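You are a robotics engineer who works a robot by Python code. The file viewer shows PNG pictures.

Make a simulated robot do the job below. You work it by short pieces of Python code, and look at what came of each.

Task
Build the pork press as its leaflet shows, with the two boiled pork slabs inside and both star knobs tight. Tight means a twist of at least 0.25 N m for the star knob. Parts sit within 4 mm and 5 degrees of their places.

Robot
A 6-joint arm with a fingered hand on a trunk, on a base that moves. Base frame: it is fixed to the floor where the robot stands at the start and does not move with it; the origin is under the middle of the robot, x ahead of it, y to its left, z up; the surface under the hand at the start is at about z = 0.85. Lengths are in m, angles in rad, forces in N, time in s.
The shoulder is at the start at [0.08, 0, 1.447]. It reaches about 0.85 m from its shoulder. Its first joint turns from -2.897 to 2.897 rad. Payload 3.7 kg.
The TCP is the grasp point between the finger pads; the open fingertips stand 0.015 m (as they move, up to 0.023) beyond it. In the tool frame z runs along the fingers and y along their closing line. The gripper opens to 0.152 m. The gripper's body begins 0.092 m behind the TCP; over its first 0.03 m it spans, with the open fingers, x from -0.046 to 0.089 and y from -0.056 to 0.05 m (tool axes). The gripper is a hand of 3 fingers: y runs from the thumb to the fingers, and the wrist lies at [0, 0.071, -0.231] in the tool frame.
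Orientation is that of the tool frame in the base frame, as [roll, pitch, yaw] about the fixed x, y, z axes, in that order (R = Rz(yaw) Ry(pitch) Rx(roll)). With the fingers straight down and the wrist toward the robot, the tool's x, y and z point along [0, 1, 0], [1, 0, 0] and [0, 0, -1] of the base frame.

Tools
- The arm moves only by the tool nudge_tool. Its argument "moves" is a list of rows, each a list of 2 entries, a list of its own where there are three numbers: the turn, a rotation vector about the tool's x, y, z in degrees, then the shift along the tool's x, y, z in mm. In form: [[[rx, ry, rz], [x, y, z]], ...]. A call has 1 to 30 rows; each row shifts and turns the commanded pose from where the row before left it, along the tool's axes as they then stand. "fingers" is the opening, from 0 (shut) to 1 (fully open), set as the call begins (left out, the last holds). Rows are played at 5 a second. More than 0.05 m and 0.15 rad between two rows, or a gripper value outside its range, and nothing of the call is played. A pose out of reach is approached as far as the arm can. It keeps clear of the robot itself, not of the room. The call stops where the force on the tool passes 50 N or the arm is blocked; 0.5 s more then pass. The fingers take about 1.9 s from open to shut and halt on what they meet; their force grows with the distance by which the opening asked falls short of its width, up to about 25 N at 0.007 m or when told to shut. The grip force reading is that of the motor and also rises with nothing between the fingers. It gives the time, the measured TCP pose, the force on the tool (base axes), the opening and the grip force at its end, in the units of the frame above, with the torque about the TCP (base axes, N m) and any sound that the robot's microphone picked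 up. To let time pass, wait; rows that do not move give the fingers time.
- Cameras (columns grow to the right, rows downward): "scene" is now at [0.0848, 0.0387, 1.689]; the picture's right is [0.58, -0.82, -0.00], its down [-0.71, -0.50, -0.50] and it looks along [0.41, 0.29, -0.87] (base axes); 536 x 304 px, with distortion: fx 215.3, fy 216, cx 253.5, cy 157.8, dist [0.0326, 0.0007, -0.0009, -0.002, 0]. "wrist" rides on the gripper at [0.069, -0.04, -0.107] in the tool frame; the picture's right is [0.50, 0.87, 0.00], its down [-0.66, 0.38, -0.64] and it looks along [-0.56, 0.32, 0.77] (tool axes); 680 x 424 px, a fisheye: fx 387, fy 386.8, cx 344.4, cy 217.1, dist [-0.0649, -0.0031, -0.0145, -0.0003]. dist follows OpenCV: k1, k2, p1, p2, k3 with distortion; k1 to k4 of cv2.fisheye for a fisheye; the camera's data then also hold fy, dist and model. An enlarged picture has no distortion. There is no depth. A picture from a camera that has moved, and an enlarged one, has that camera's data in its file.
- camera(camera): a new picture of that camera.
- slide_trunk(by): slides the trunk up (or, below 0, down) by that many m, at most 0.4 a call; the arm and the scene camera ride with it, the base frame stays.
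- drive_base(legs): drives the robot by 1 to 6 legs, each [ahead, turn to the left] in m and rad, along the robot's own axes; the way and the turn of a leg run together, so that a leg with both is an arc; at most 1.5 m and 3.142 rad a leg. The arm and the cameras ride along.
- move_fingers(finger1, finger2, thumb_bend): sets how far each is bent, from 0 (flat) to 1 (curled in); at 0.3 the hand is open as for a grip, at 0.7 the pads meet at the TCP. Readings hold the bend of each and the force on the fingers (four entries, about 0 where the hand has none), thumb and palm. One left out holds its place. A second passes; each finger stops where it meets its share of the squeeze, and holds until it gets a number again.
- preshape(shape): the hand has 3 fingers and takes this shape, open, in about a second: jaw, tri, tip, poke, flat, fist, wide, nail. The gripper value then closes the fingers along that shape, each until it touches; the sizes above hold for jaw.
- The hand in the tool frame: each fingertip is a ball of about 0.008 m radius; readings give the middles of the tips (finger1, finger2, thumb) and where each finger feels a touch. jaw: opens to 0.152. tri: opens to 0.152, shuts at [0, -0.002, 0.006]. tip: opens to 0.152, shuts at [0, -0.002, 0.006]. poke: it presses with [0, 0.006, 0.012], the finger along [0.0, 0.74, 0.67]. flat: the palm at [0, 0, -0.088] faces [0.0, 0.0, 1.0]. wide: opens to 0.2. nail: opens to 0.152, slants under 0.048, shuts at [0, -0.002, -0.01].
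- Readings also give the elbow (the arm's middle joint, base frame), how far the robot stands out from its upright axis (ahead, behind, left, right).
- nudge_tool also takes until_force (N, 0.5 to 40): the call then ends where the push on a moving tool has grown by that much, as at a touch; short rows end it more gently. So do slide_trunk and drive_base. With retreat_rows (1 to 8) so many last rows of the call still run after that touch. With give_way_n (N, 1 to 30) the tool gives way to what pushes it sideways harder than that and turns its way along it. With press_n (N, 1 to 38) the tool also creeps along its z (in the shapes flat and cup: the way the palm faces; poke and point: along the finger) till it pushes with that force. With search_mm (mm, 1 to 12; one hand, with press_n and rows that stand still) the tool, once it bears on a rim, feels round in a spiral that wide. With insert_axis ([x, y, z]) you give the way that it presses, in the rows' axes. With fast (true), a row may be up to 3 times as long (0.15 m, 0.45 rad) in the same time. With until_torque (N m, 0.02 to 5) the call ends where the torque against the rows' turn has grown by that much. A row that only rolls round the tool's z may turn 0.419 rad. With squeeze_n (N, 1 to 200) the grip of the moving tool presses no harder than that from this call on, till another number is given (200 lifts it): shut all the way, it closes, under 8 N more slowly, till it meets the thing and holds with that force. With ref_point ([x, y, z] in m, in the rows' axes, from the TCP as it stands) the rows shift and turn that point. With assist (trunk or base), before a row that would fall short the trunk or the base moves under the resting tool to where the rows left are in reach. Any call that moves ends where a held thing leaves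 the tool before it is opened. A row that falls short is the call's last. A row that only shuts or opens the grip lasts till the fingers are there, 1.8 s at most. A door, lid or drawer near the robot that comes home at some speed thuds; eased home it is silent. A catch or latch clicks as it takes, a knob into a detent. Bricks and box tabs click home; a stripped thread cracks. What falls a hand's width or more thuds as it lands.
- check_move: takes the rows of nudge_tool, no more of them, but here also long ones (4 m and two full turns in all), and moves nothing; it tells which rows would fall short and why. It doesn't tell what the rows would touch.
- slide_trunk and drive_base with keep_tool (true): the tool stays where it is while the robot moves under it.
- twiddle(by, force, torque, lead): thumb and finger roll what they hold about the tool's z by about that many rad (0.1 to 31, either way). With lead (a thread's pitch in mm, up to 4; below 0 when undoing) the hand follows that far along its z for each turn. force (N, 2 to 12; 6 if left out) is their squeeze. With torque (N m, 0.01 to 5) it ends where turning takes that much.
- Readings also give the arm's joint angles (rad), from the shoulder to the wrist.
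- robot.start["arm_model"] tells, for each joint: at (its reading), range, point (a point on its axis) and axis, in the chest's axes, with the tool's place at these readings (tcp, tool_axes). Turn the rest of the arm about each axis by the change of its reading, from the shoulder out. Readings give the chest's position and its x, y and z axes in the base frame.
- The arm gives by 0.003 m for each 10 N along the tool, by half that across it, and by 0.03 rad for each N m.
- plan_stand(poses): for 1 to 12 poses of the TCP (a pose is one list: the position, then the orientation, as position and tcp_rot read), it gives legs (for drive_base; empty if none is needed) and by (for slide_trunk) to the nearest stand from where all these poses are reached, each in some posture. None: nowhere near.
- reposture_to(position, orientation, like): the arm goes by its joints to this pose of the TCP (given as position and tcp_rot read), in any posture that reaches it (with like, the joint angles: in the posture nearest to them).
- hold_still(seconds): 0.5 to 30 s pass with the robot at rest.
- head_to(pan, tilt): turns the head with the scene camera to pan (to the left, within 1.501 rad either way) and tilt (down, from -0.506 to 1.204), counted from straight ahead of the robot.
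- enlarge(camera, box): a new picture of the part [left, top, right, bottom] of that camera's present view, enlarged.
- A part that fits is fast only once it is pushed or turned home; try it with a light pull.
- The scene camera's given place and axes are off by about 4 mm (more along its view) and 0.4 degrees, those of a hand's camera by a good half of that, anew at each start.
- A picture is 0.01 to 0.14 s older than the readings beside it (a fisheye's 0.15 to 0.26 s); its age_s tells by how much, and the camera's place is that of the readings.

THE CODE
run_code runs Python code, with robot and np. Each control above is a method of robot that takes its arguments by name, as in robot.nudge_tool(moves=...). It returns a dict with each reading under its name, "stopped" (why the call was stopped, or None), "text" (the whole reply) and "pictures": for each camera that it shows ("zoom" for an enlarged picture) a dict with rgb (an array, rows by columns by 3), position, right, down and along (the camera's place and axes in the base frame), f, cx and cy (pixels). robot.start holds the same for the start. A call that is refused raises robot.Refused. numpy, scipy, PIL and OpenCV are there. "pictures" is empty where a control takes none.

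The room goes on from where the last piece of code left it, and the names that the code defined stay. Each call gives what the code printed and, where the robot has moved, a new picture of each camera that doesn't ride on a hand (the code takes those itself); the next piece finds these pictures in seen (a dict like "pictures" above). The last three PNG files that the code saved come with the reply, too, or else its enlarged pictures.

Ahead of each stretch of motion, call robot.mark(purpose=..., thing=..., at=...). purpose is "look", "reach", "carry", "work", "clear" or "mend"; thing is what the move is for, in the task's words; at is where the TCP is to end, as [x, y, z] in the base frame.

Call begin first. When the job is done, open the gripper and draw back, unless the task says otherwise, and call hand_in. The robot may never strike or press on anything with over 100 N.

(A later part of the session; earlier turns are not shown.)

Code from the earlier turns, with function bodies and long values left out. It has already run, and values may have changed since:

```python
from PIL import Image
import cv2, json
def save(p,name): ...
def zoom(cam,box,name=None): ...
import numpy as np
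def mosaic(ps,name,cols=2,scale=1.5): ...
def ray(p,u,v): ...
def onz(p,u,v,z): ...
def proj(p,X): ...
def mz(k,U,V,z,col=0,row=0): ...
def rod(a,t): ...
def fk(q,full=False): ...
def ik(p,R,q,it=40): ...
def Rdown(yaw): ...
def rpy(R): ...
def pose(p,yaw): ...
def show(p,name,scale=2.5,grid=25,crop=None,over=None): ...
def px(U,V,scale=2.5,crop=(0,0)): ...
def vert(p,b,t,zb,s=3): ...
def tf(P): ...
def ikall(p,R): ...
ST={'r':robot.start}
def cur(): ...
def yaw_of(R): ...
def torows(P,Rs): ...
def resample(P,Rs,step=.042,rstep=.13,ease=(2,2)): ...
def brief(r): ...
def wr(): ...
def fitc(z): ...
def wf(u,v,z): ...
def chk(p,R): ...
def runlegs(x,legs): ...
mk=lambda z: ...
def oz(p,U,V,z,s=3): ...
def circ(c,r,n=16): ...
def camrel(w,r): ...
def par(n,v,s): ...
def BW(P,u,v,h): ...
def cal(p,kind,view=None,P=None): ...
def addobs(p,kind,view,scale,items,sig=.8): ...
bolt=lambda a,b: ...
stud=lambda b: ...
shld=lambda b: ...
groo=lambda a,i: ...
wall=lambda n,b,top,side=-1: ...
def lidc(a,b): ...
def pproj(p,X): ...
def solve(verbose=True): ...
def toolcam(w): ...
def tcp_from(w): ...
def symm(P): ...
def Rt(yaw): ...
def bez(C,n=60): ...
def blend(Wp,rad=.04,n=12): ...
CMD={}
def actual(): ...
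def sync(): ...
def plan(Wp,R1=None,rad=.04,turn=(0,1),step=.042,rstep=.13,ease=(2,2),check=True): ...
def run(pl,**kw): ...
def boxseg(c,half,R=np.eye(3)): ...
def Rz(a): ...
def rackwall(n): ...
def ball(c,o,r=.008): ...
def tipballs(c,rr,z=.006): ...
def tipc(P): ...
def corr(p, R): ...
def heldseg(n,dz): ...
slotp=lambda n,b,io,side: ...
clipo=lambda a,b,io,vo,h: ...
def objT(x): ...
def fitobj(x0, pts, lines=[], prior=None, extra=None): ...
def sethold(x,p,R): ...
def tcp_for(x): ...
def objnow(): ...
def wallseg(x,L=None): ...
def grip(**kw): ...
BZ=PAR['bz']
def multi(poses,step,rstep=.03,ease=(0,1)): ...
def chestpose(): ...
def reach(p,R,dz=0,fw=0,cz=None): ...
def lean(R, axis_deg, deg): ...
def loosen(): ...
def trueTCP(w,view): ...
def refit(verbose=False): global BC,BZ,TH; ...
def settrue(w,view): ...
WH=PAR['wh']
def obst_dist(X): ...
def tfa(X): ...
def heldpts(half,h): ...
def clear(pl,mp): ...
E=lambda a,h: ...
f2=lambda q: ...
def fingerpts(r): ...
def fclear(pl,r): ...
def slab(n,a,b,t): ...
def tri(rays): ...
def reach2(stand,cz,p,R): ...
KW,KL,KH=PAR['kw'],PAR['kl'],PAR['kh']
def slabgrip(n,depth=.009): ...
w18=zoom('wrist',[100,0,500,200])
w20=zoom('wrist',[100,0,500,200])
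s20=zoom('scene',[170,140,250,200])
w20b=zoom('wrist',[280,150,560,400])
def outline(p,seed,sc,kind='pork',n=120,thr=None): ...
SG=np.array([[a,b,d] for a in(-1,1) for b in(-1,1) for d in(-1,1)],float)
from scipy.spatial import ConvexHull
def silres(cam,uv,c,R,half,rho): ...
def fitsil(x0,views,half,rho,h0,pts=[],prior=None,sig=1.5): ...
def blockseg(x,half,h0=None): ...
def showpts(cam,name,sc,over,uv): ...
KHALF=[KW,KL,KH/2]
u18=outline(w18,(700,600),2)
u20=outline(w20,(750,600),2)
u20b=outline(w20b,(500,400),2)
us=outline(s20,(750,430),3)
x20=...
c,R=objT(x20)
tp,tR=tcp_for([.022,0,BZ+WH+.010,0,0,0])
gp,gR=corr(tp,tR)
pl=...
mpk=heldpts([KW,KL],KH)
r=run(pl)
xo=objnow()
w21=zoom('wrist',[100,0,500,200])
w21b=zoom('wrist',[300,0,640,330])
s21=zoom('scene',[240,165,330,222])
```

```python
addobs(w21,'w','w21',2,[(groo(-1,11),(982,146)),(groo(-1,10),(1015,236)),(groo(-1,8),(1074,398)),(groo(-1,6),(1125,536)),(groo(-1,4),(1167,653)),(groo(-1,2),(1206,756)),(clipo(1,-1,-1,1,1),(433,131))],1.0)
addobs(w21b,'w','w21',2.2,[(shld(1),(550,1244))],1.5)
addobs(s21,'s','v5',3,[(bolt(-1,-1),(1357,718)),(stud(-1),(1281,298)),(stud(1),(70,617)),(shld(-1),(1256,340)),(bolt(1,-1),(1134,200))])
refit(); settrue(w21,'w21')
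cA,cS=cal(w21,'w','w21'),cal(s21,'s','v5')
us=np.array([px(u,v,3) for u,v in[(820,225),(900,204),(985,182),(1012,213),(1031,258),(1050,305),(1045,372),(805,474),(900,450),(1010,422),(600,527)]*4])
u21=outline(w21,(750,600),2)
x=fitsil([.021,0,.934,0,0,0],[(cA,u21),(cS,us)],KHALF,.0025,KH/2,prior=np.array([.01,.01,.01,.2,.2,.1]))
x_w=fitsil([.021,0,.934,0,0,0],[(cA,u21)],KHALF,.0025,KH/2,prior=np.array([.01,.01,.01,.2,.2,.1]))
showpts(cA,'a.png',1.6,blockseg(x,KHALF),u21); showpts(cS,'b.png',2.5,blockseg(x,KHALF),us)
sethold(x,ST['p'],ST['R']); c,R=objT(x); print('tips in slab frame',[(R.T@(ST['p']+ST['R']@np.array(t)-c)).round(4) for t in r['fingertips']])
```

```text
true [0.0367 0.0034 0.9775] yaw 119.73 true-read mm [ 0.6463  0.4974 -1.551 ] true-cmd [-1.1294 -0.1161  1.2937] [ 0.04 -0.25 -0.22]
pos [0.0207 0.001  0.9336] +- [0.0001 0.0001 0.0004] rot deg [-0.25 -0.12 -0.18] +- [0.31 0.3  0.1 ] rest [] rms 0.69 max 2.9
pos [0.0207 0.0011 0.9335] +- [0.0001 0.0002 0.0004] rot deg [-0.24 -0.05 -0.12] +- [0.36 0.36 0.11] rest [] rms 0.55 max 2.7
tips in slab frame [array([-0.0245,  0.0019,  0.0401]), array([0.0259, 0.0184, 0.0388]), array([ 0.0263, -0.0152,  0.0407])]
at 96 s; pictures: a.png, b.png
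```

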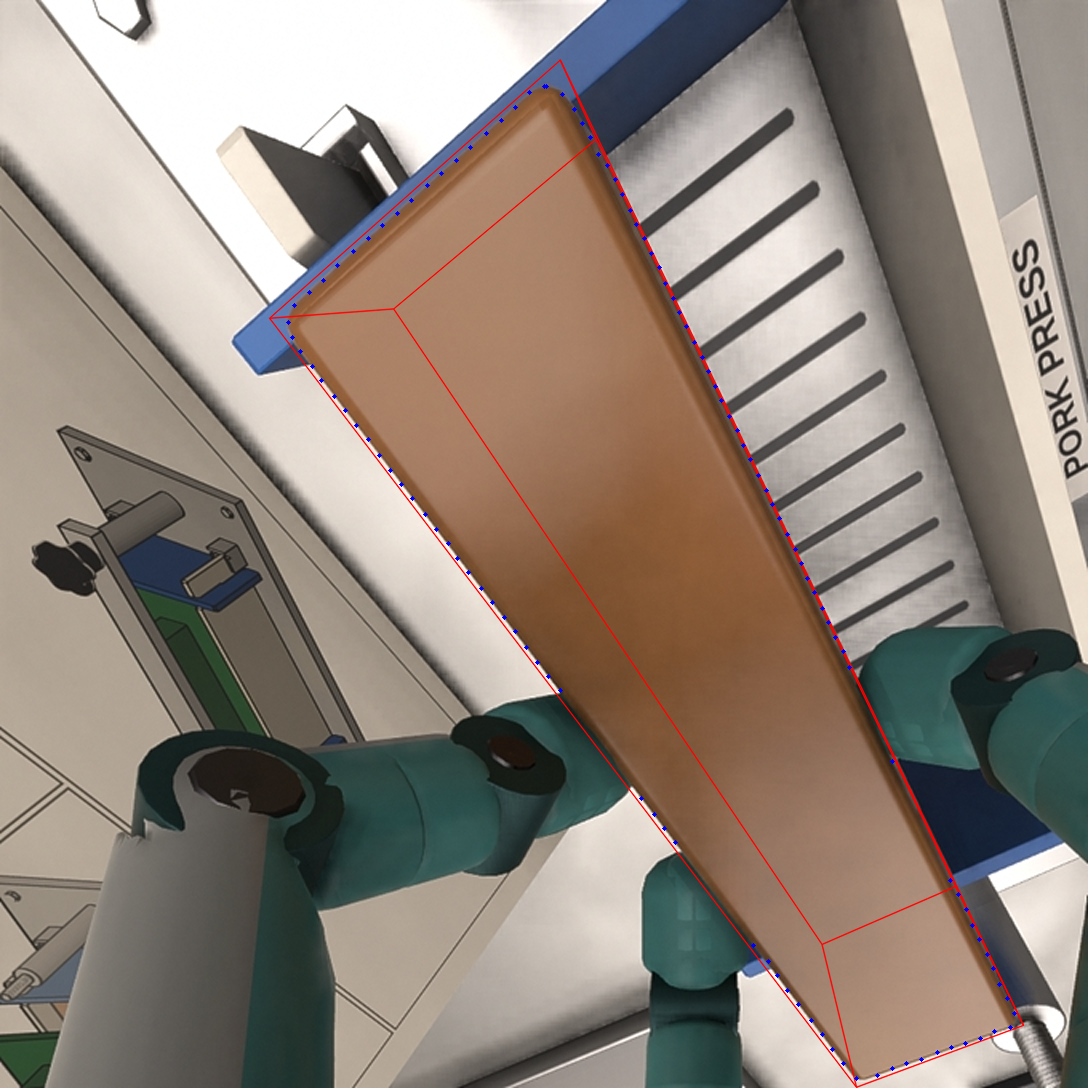

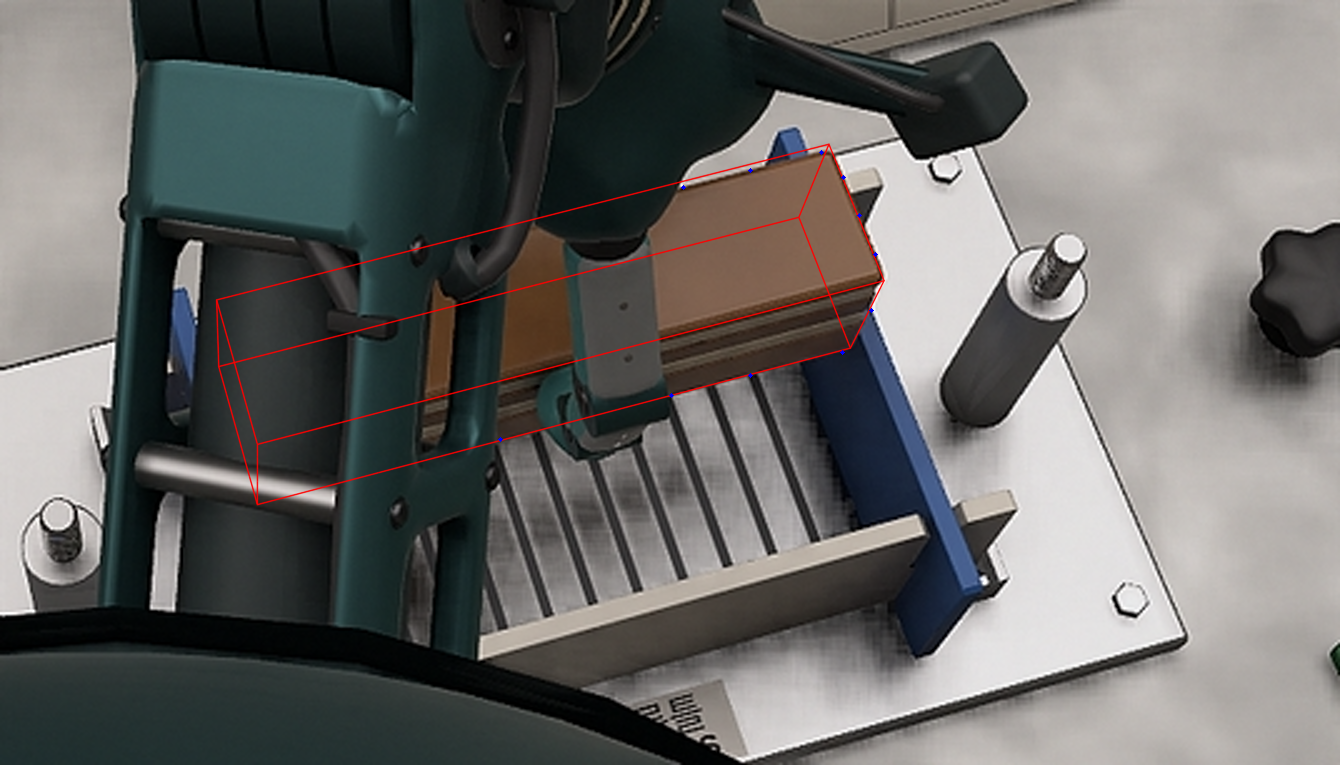

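```python
pl=multi([corr(*tcp_for([.0222,-.0004,BZ+WH+.002,0,0,0])),corr(*tcp_for([.0222,-.0004,.8955,0,0,0]))],.005)
r=run(pl,until_force=4); xo=objnow(); print(r['fingertips'],r['bend'])
w22=zoom('wrist',[100,0,500,200]); show(cal(w22,'w'),'a.png',2,over=blockseg(xo,KHALF))
s22=zoom('scene',[240,165,330,222]); show(cal(s22,'s','v5'),'c.png',3,over=blockseg(xo,KHALF))
```

```text
t 98.6 stop: None | p [0.6175 0.4079 0.9403] yaw 125.1 zax [-0.0637 -0.0172 -0.9978] | F [0.7, 0.0, -0.5] T [0.04, -0.06, 0.01] gap 0.0433 grip 15.3
   q [0.087, -0.005, 0.0, 1.967, -0.452, -1.449, -2.538] chest [0.2346, 0.5604, 1.4461] ff [17.3, 14.9, 0.0, 0.0, 4.8, 0.0]
    touch: [[0.0319, 0.0176, 0.0062], [-0.0133, 0.011, 0.008], [0.0049, -0.0174, 0.0033]] | joints allow a turn about the tool's z of: [1.047, -0.349]
   true uvz [0.0386 0.0019 0.9401] yaw 120.19 | minus cmd mm [-0.822  -0.1255  2.026 ] deg [-0.07 -0.    0.06]
held at [ 0.0223 -0.0006  0.8963] rot [-0.09  0.26  0.28]
[[0.0351, 0.0198, 0.0062], [-0.0168, 0.009, 0.0044], [-0.0003, -0.0203, 0.0027]] [0.53, 0.65, 0.61]
at 99 s; pictures: scene, a.png, c.png
```

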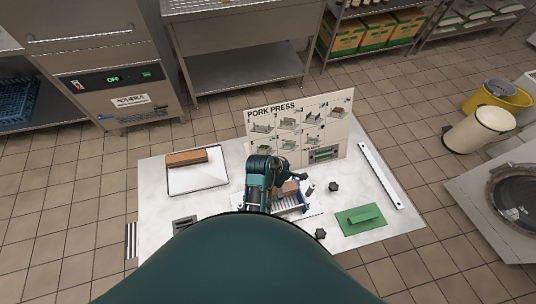

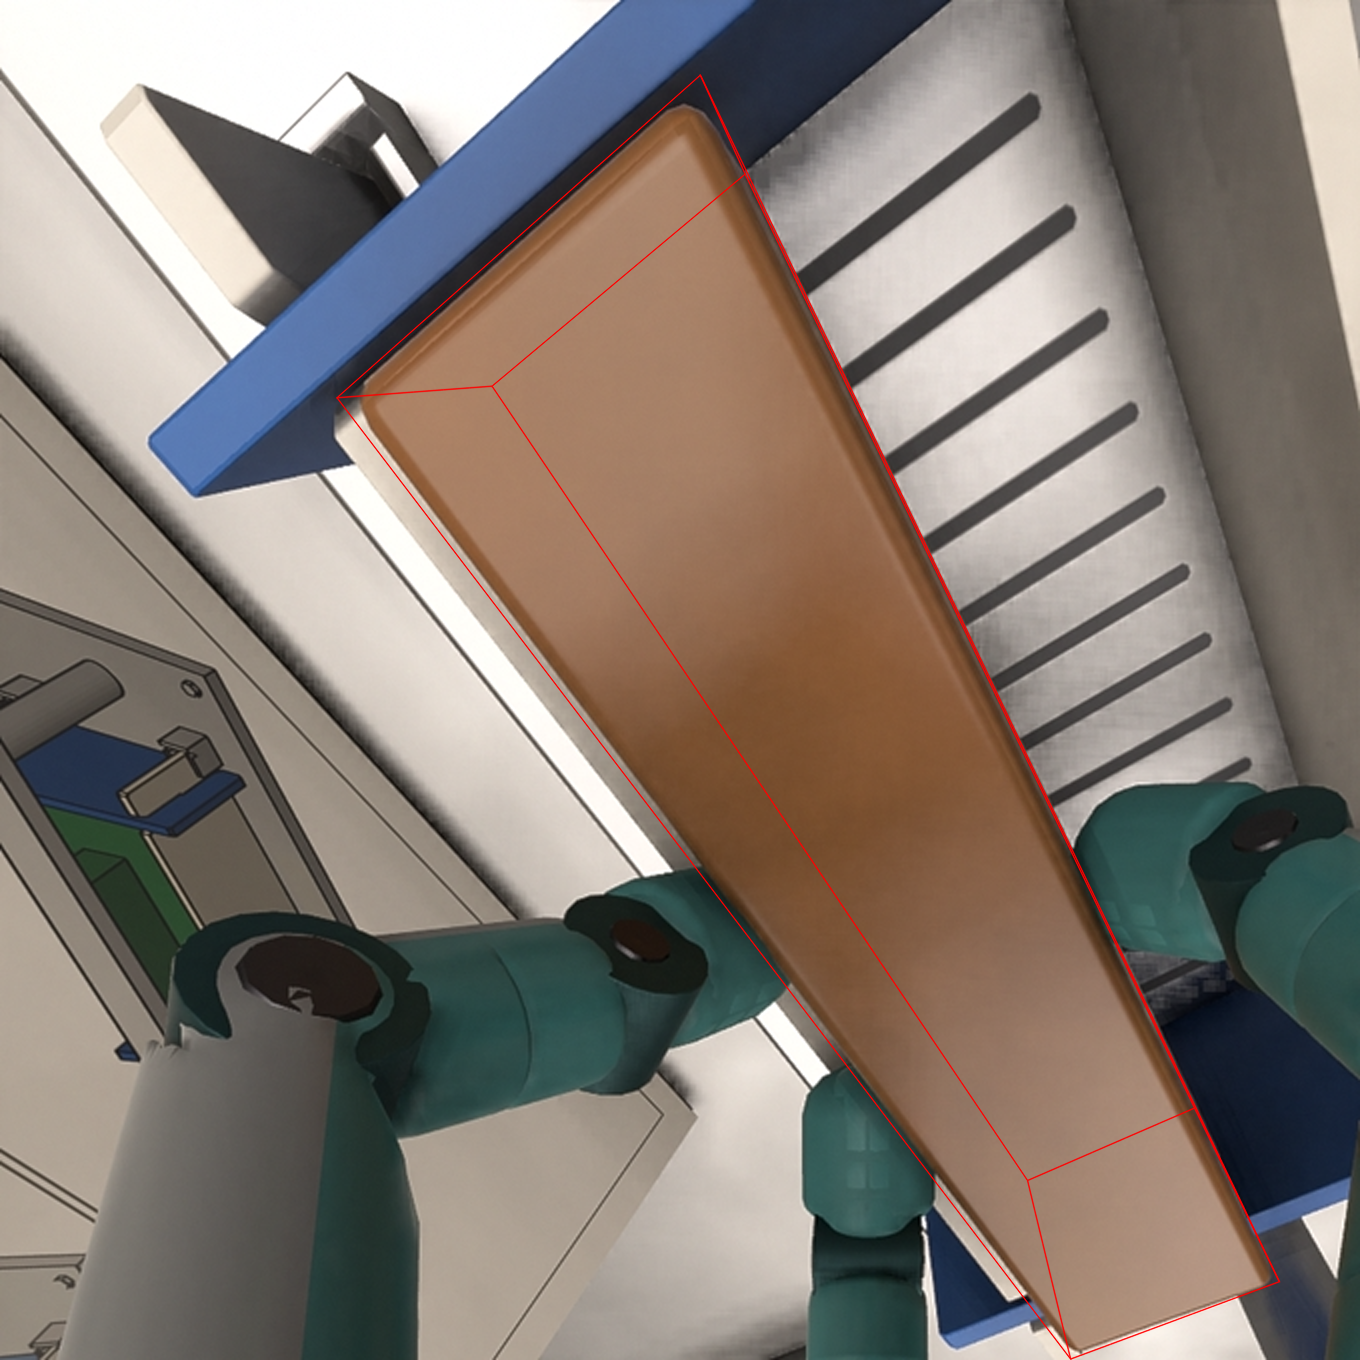

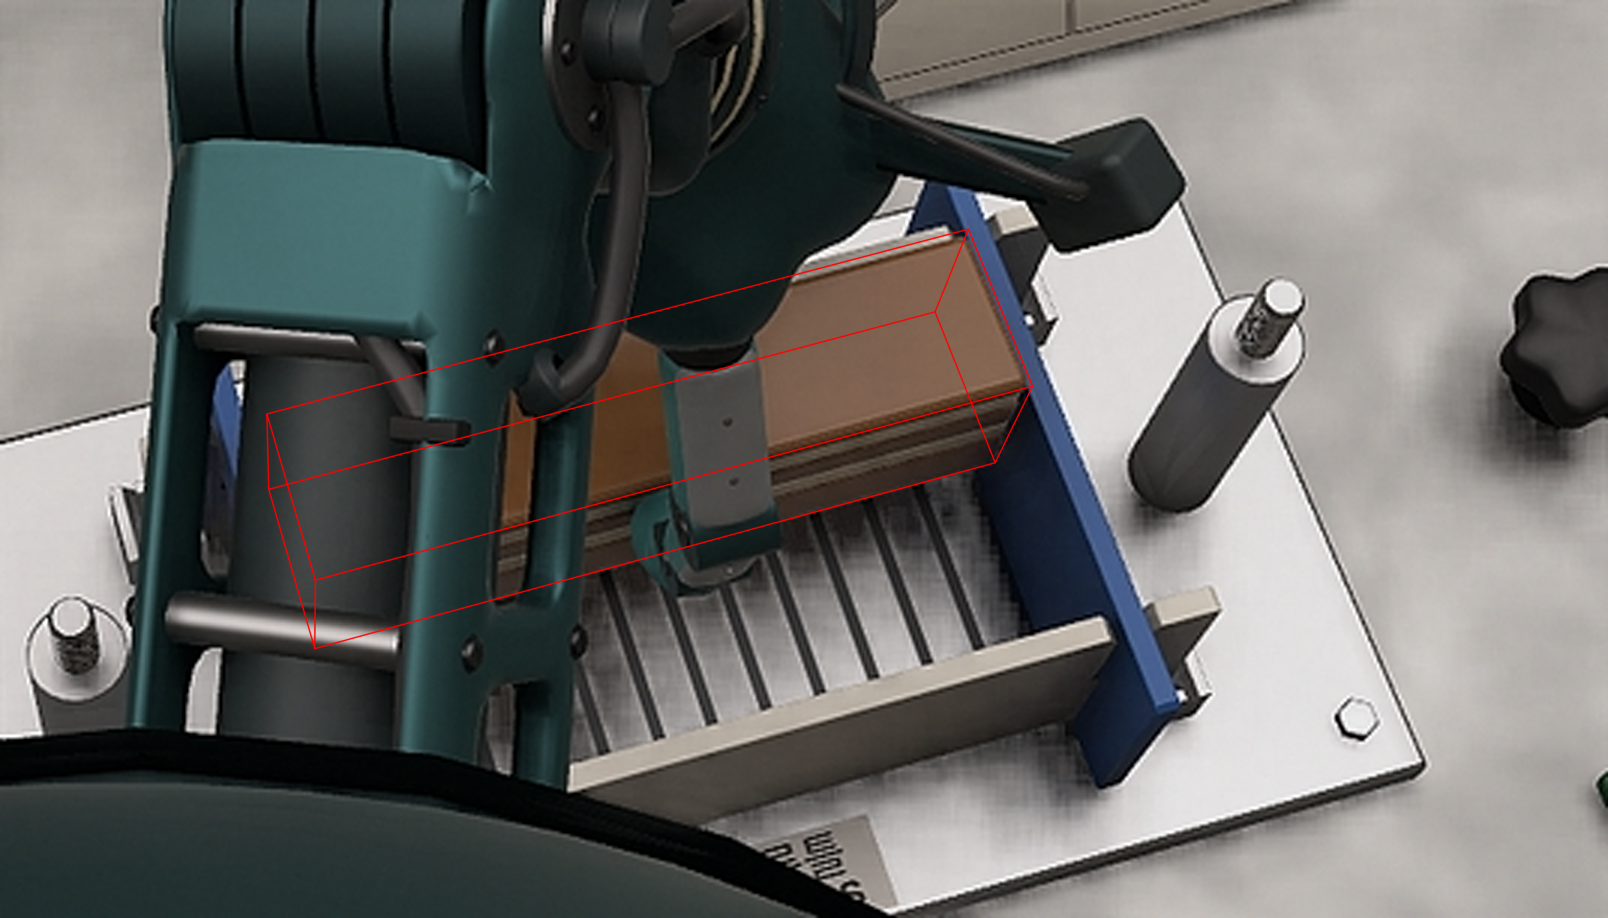

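```python
robot.mark(purpose='clear',thing='first pork slab (let go inside the box)',at=ST['p'].tolist())
r=brief(robot.move_fingers(finger1=0.43,finger2=0.46,thumb_bend=0.45)); print(r['fingertips'],r['bend'])
ST['p'],ST['R'],ST['w']=actual()
xk1=np.array([.022,0,BZ,0,0,0])
w23=zoom('wrist',[100,0,500,200]); show(cal(w23,'w'),'a.png',2,over=blockseg(xk1,KHALF))
s23=zoom('scene',[240,165,330,222]); show(cal(s23,'s','v5'),'c.png',3,over=blockseg(xk1,KHALF))
```

```text
t 99.9 stop: None | p [0.6163 0.4068 0.9429] yaw 125.0 zax [-0.0604 -0.0148 -0.9981] | F [0.6, -1.0, 4.3] T [0.14, -0.06, -0.05] gap 0.0841 grip 2.4
   q [0.089, -0.003, 0.0, 1.97, -0.45, -1.45, -2.541] chest [0.2328, 0.5601, 1.4475] ff [0.0, 4.7, 0.0, 0.1, 0.0, 0.0]
    mean force: [-0.18, -0.07, 1.71] | touch: [-, [-0.0299, 0.0202, 0.0156], -]
[[0.0526, 0.0297, 0.0066], [-0.0323, 0.0187, 0.0056], [-0.0001, -0.0543, 0.0061]] [0.43, 0.55, 0.45]
at 100 s; pictures: scene, a.png, c.png
```

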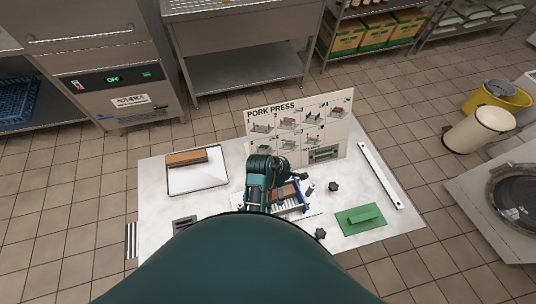

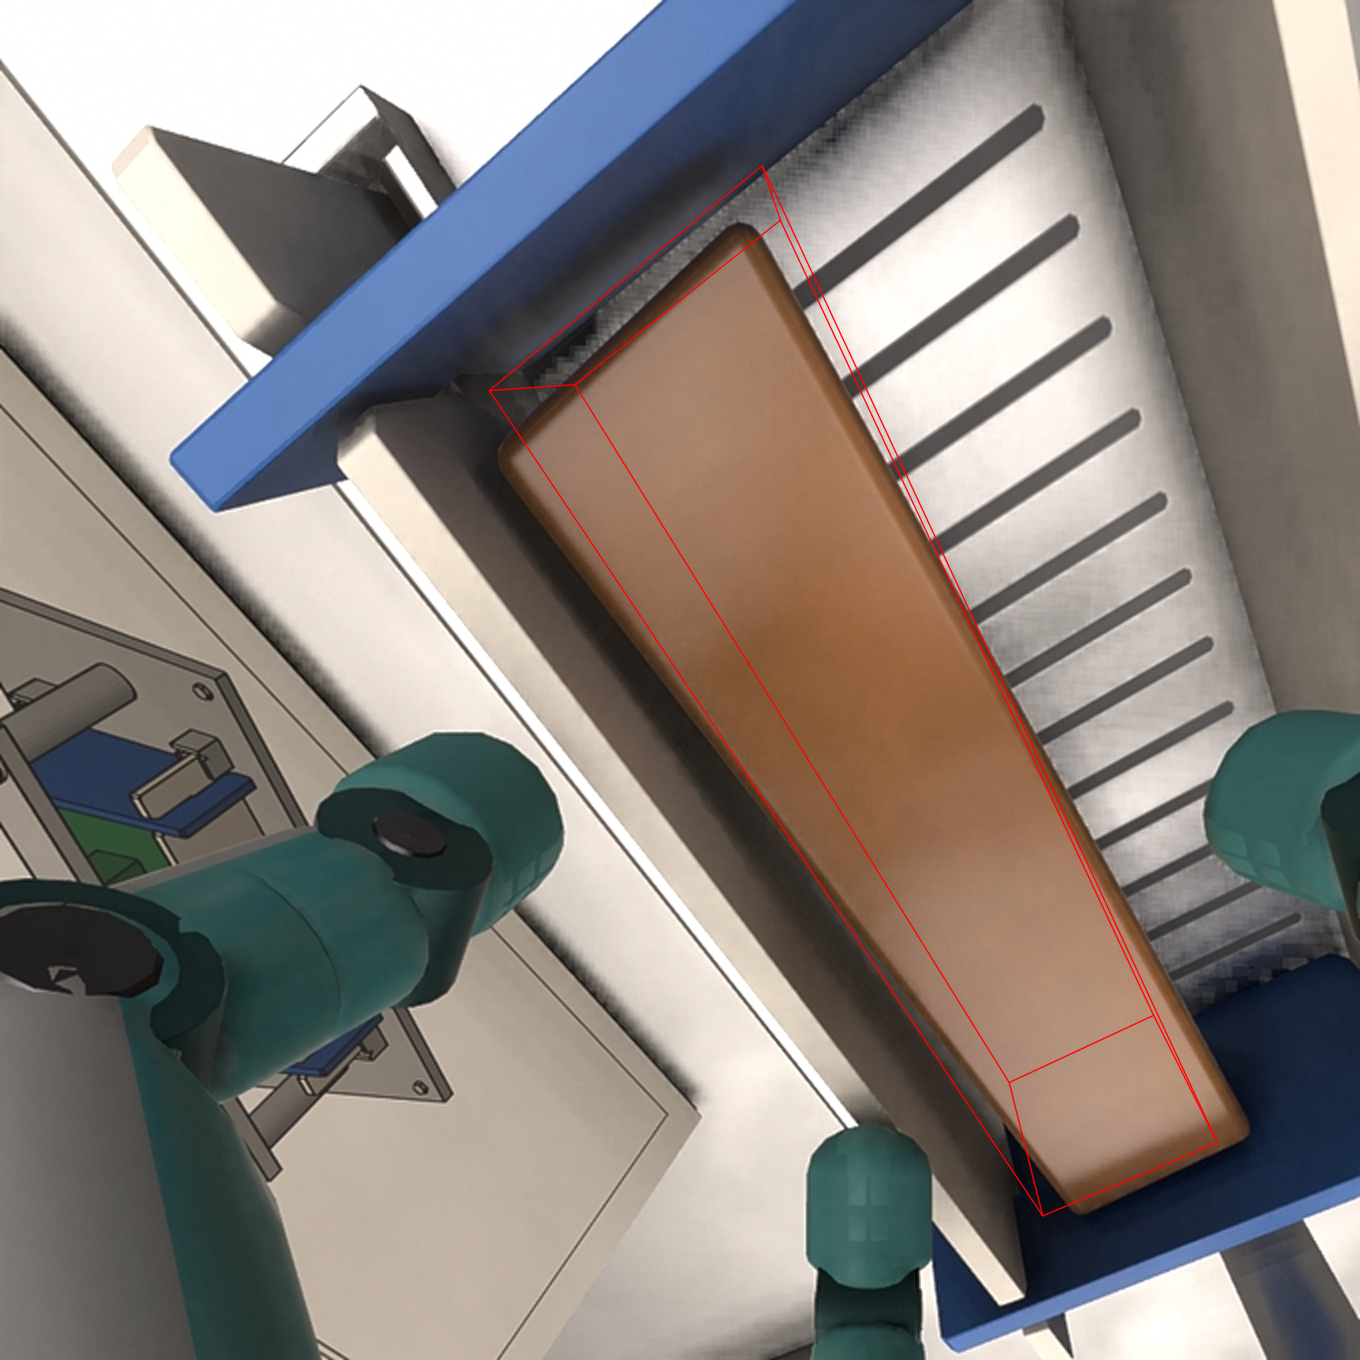

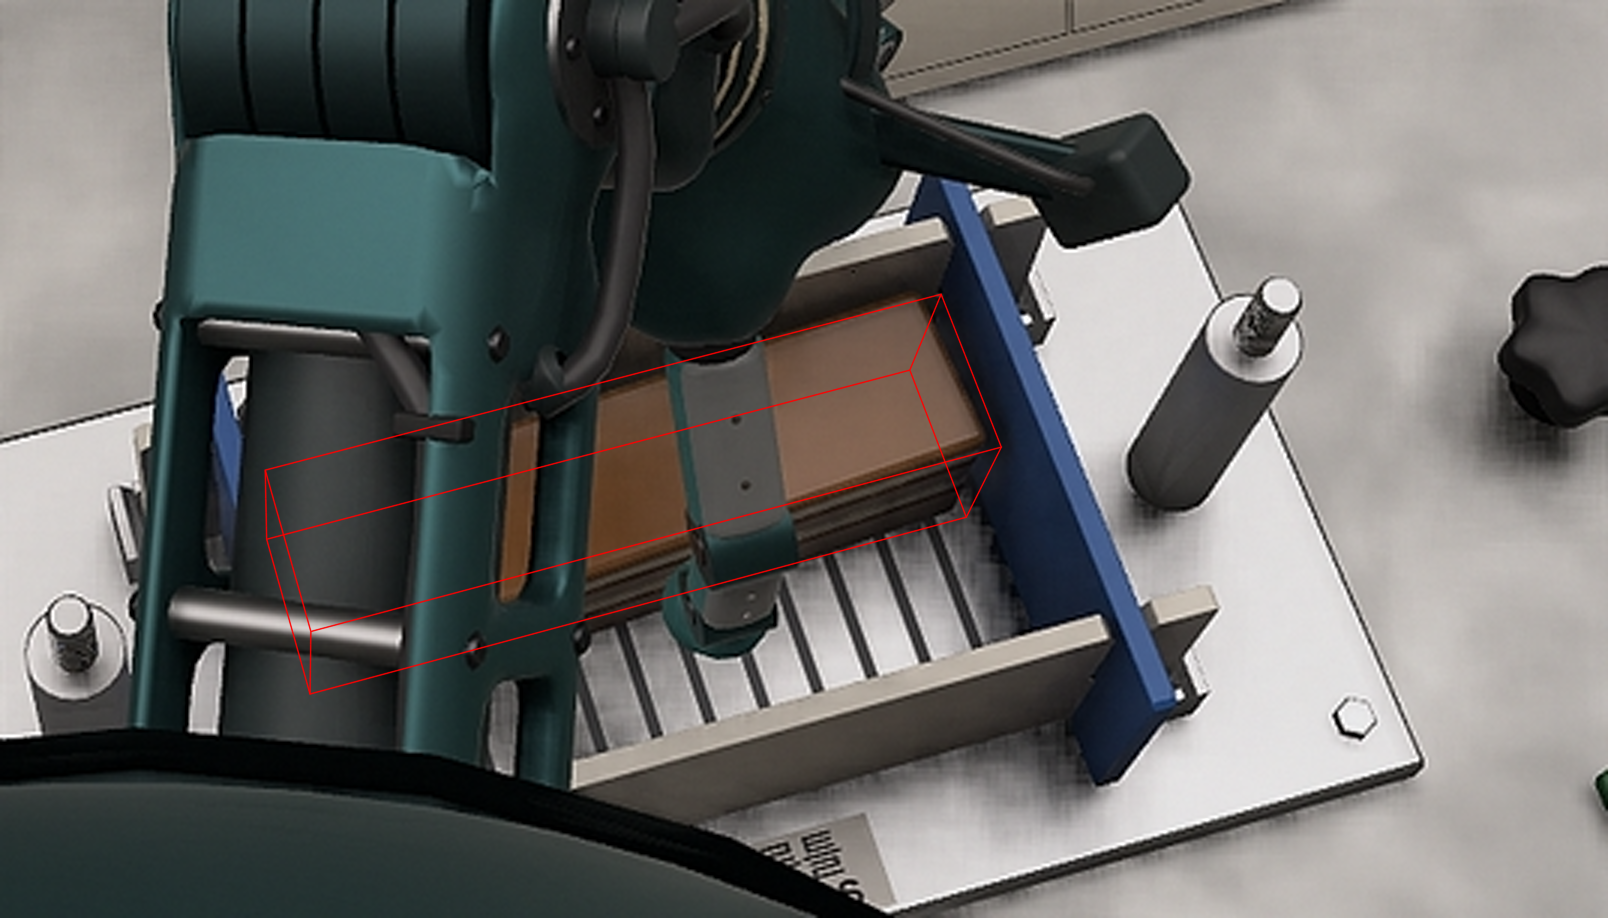

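```python
addobs(w23,'w','w23',2,[(groo(-1,11),(1032,116)),(groo(-1,10),(1069,226)),(groo(-1,8),(1132,419)),(groo(-1,6),(1184,577)),(groo(-1,4),(1228,707)),(groo(-1,0),(1296,918)),(clipo(1,-1,-1,1,1),(361,85))],1.0)
addobs(s23,'s','v6',3,[(bolt(-1,-1),(1355,716)),(stud(-1),(1279,296)),(stud(1),(69,615)),(shld(-1),(1254,338))])
refit(); settrue(w23,'w23')
cA,cS=cal(w23,'w','w23'),cal(s23,'s','v6')
u23=outline(w23,(850,700),2)
x=fitsil([.02,0.003,BZ,0,0,.04],[(cA,u23)],KHALF,.0025,KH/2,prior=np.array([.01,.01,.0003,.003,.003,.1]))
showpts(cA,'a.png',2,blockseg(x,KHALF),u23); show(cS,'b.png',2.5,over=blockseg(x,KHALF))
c,R=objT(x); print([tf(c+R@[a*KW,b*KL,0]) for a in(-1,1) for b in(-1,1)])
```

```text
true [0.0382 0.0009 0.941 ] yaw 120.18 true-read mm [-1.3375  0.0421 -1.0773] true-cmd [-1.0504 -1.0196  2.9035] [-0.17 -0.07  0.06]
pos [0.0182 0.0034 0.8613] +- [0.0001 0.0002 0.0008] rot deg [0.02 1.82 3.6 ] +- [0.17 0.31 0.09] rest [] rms 1.13 max 10.6
[array([ 0.0035, -0.0816,  0.8618]), array([-0.007,  0.086,  0.862]), array([ 0.0435, -0.0791,  0.8605]), array([0.033 , 0.0885, 0.8607])]
at 100 s; pictures: a.png, b.png
```

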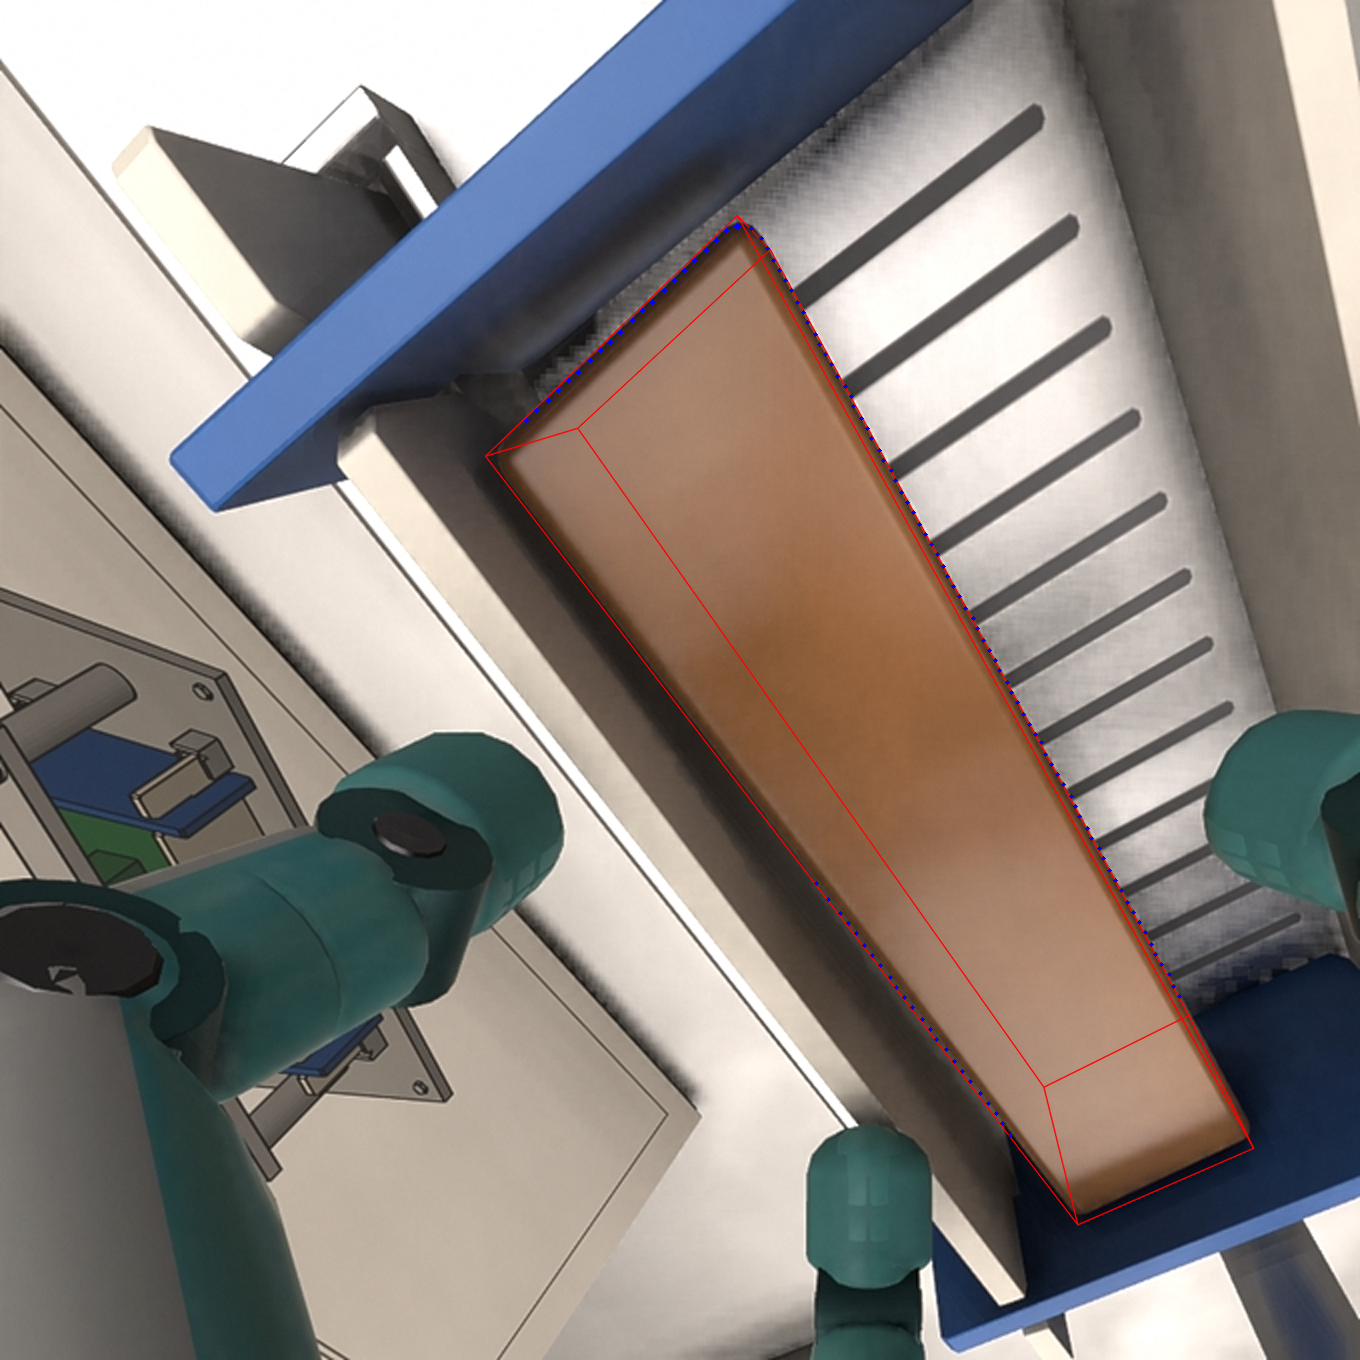

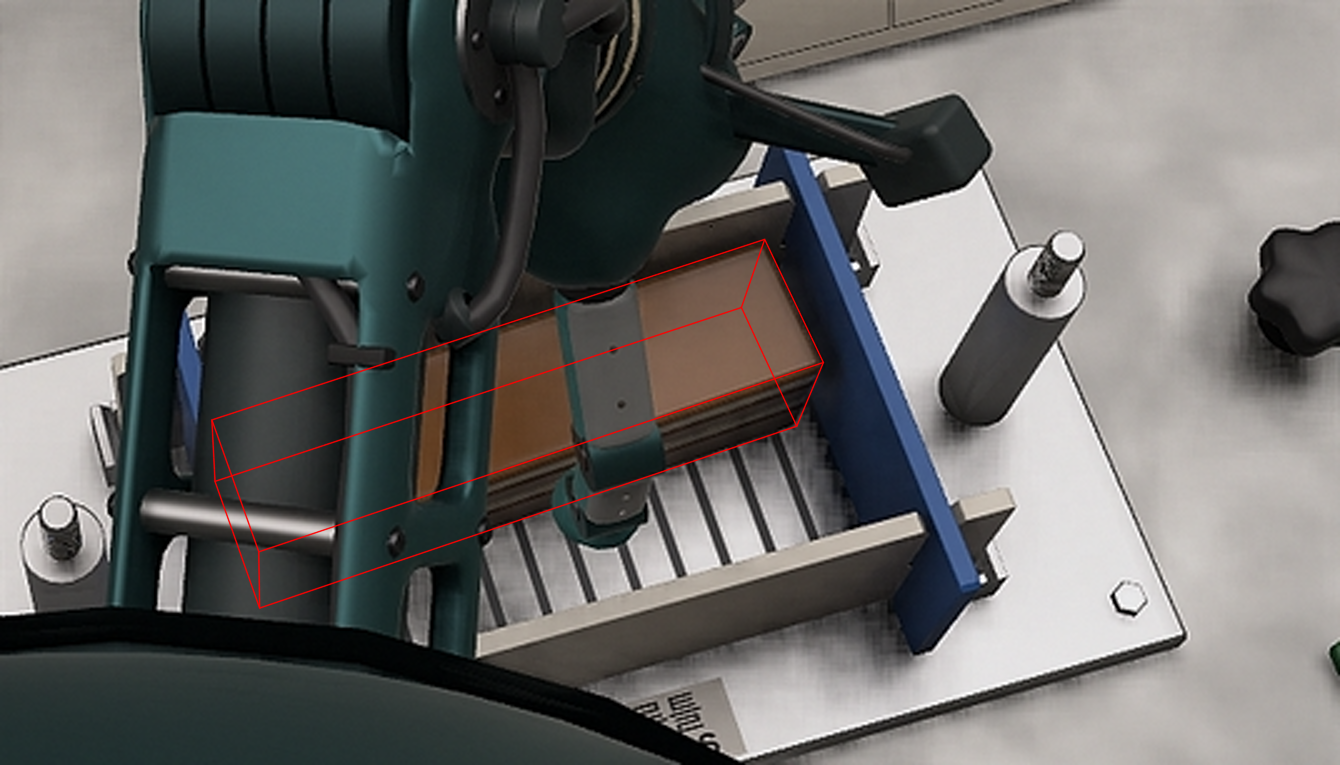

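```python
def tip1(rr): return np.array([.866*rr,.5*rr,.006])
Rn=ST['R'].copy(); rr=.065
t0=wf(-.016,.056,.899); g=t0-Rn@tip1(rr); print(tf(g))
gp,gR=corr(g,Rn)
robot.mark(purpose='mend',thing='first pork slab (push straight)',at=g.tolist())
hi=CMD['p'][2]+.012
pl=plan([CMD['p']+[0,0,.012],np.r_[gp[:2],hi],gp],gR,rad=[.008,.012],step=.012,ease=(1,2))
for p in pl['P']: print(tf(p),[tf(p+gR@t).round(3) for t in(tip1(rr),[-.866*rr,.5*rr,.006],[0,-rr,.006])])
```

```text
[0.0492 0.0563 0.9009]
11 rows: every row is in reach
[0.0393 0.0019 0.9381] [array([-0.026,  0.002,  0.936]), array([0.071, 0.058, 0.93 ]), array([ 0.071, -0.054,  0.93 ])]
[0.0393 0.0021 0.944 ] [array([-0.026,  0.002,  0.942]), array([0.071, 0.058, 0.935]), array([ 0.072, -0.054,  0.936])]
[0.041  0.0107 0.9501] [array([-0.024,  0.01 ,  0.948]), array([0.073, 0.067, 0.942]), array([ 0.073, -0.046,  0.942])]
[0.0433 0.0223 0.9501] [array([-0.022,  0.022,  0.948]), array([0.075, 0.079, 0.942]), array([ 0.076, -0.034,  0.942])]
[0.0456 0.034  0.9501] [array([-0.02 ,  0.034,  0.948]), array([0.078, 0.09 , 0.942]), array([ 0.078, -0.022,  0.942])]
[0.048  0.0456 0.9501] [array([-0.017,  0.045,  0.948]), array([0.08 , 0.102, 0.942]), array([ 0.08 , -0.011,  0.942])]
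[0.05   0.0557 0.9453] [array([-0.015,  0.056,  0.943]), array([0.082, 0.112, 0.937]), array([ 0.082, -0.001,  0.938])]
[0.0503 0.0573 0.9336] [array([-0.015,  0.057,  0.932]), array([0.082, 0.114, 0.925]), array([0.083, 0.001, 0.926])]
[0.0503 0.0573 0.9218] [array([-0.015,  0.057,  0.92 ]), array([0.082, 0.114, 0.913]), array([0.083, 0.001, 0.914])]
[0.0503 0.0573 0.9099] [array([-0.015,  0.057,  0.908]), array([0.082, 0.114, 0.901]), array([0.083, 0.001, 0.902])]
[0.0503 0.0573 0.9019] [array([-0.015,  0.057,  0.9  ]), array([0.082, 0.114, 0.893]), array([0.083, 0.001, 0.894])]
[0.0503 0.0573 0.898 ] [array([-0.015,  0.057,  0.896]), array([0.082, 0.114, 0.889]), array([0.083, 0.001, 0.89 ])]
at 100 s; pictures: scene
```

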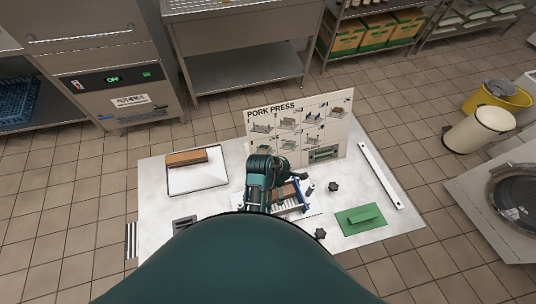

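```python
gp=gp+[0,0,.0015]
pl=plan([CMD['p']+[0,0,.013],np.r_[gp[:2],hi+.001],gp],gR,rad=[.008,.012],step=.012,ease=(0,2))
r=run(pl,fingers=0.75); print(r['fingertips'])
w24=zoom('wrist',[200,0,600,250]); show(cal(w24,'w'),'a.png',2.2,over=blockseg(x,KHALF))
print([tf(ST['p']+ST['R']@np.array(t)).round(4) for t in r['fingertips']])
```

```text
11 rows: every row is in reach
t 102.5 stop: None | p [0.623  0.4638 0.9001] yaw 125.1 zax [-0.062  -0.016  -0.9979] | F [0.0, 1.1, 0.4] T [0.04, 0.02, 0.01] gap 0.1146 grip 0.1
   q [-0.11, -0.038, 0.0, 1.85, -0.548, -1.408, -2.299] chest [0.2338, 0.5604, 1.447] ff [0.1, 0.0, 0.1, 0.0, 0.1, 0.0]
    joints allow a turn about the tool's z of: [1.047, -0.524]
   true uvz [0.049  0.0564 0.9011] yaw 120.26 | minus cmd mm [-1.3228 -0.9479  1.5955] deg [-0.13 -0.07  0.14]
[[0.0552, 0.0318, 0.007], [-0.0568, 0.0329, 0.0067], [0.001, -0.0649, 0.0056]]
[array([-0.015 ,  0.0559,  0.8981]), array([0.0809, 0.1133, 0.8917]), array([ 0.0805, -0.0002,  0.8941])]
at 103 s; pictures: scene, a.png
```

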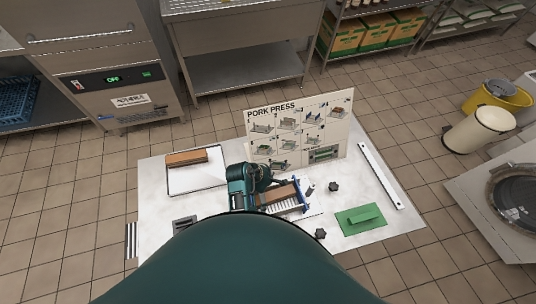

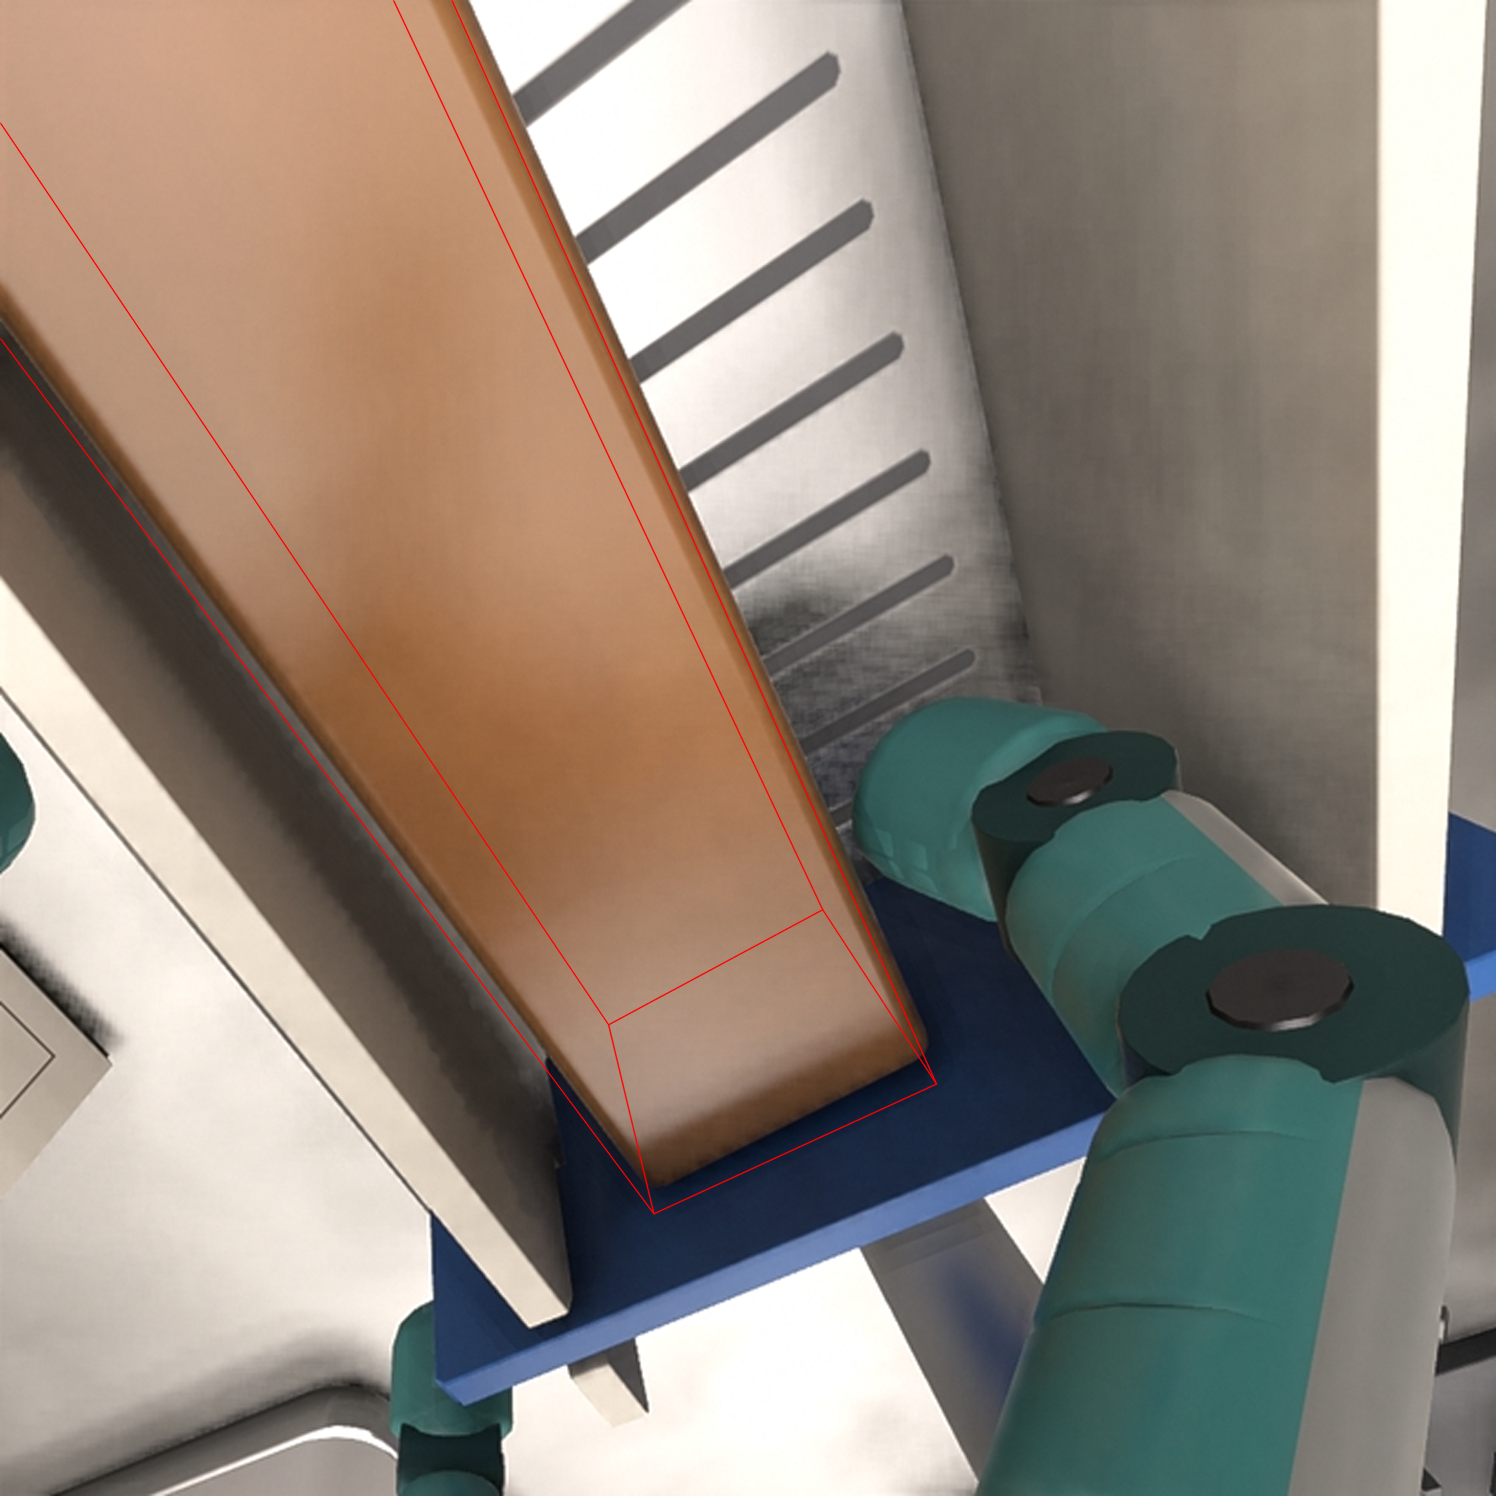

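```python
def dv(u,v,z=0): return wf(u,v,z)-wf(0,0,0)
robot.mark(purpose='mend',thing='first pork slab (push straight)',at=(ST['p']+dv(.01,-.005)).tolist())
pl=multi([(CMD['p']+dv(.003,0),CMD['R']),(CMD['p']+dv(.010,-.005),CMD['R'])],.002)
r=run(pl,until_force=8); print([tf(ST['p']+ST['R']@np.array(t)).round(4) for t in r['fingertips']])
w25=zoom('wrist',[200,0,600,250]); show(cal(w25,'w'),'a.png',2.2,over=blockseg(xk1,KHALF))
s25=zoom('scene',[240,165,330,222]); show(cal(s25,'s','v6'),'c.png',3,over=blockseg(xk1,KHALF))
```

```text
t 104.4 stop: None | p [0.6324 0.4581 0.9004] yaw 125.0 zax [-0.0621 -0.0159 -0.9979] | F [-1.6, 0.2, -0.1] T [0.02, 0.01, -0.04] gap 0.1146 grip 0.0
   q [-0.099, -0.009, 0.0, 1.815, -0.545, -1.398, -2.306] chest [0.2335, 0.5603, 1.447] ff [0.7, 0.0, 0.0, 0.0, 0.0, 0.0]
    touch: [[0.0503, 0.0291, 0.0057], -, -] | joints allow a turn about the tool's z of: [1.047, -0.524]
   true uvz [0.0588 0.0527 0.9   ] yaw 120.20 | minus cmd mm [-1.5433  0.4411  0.4865] deg [-0.05 -0.06  0.09]
[array([-0.0078,  0.0526,  0.8984]), array([0.0907, 0.1097, 0.8907]), array([ 0.0902, -0.0039,  0.8929])]
at 105 s; pictures: scene, a.png, c.png
```

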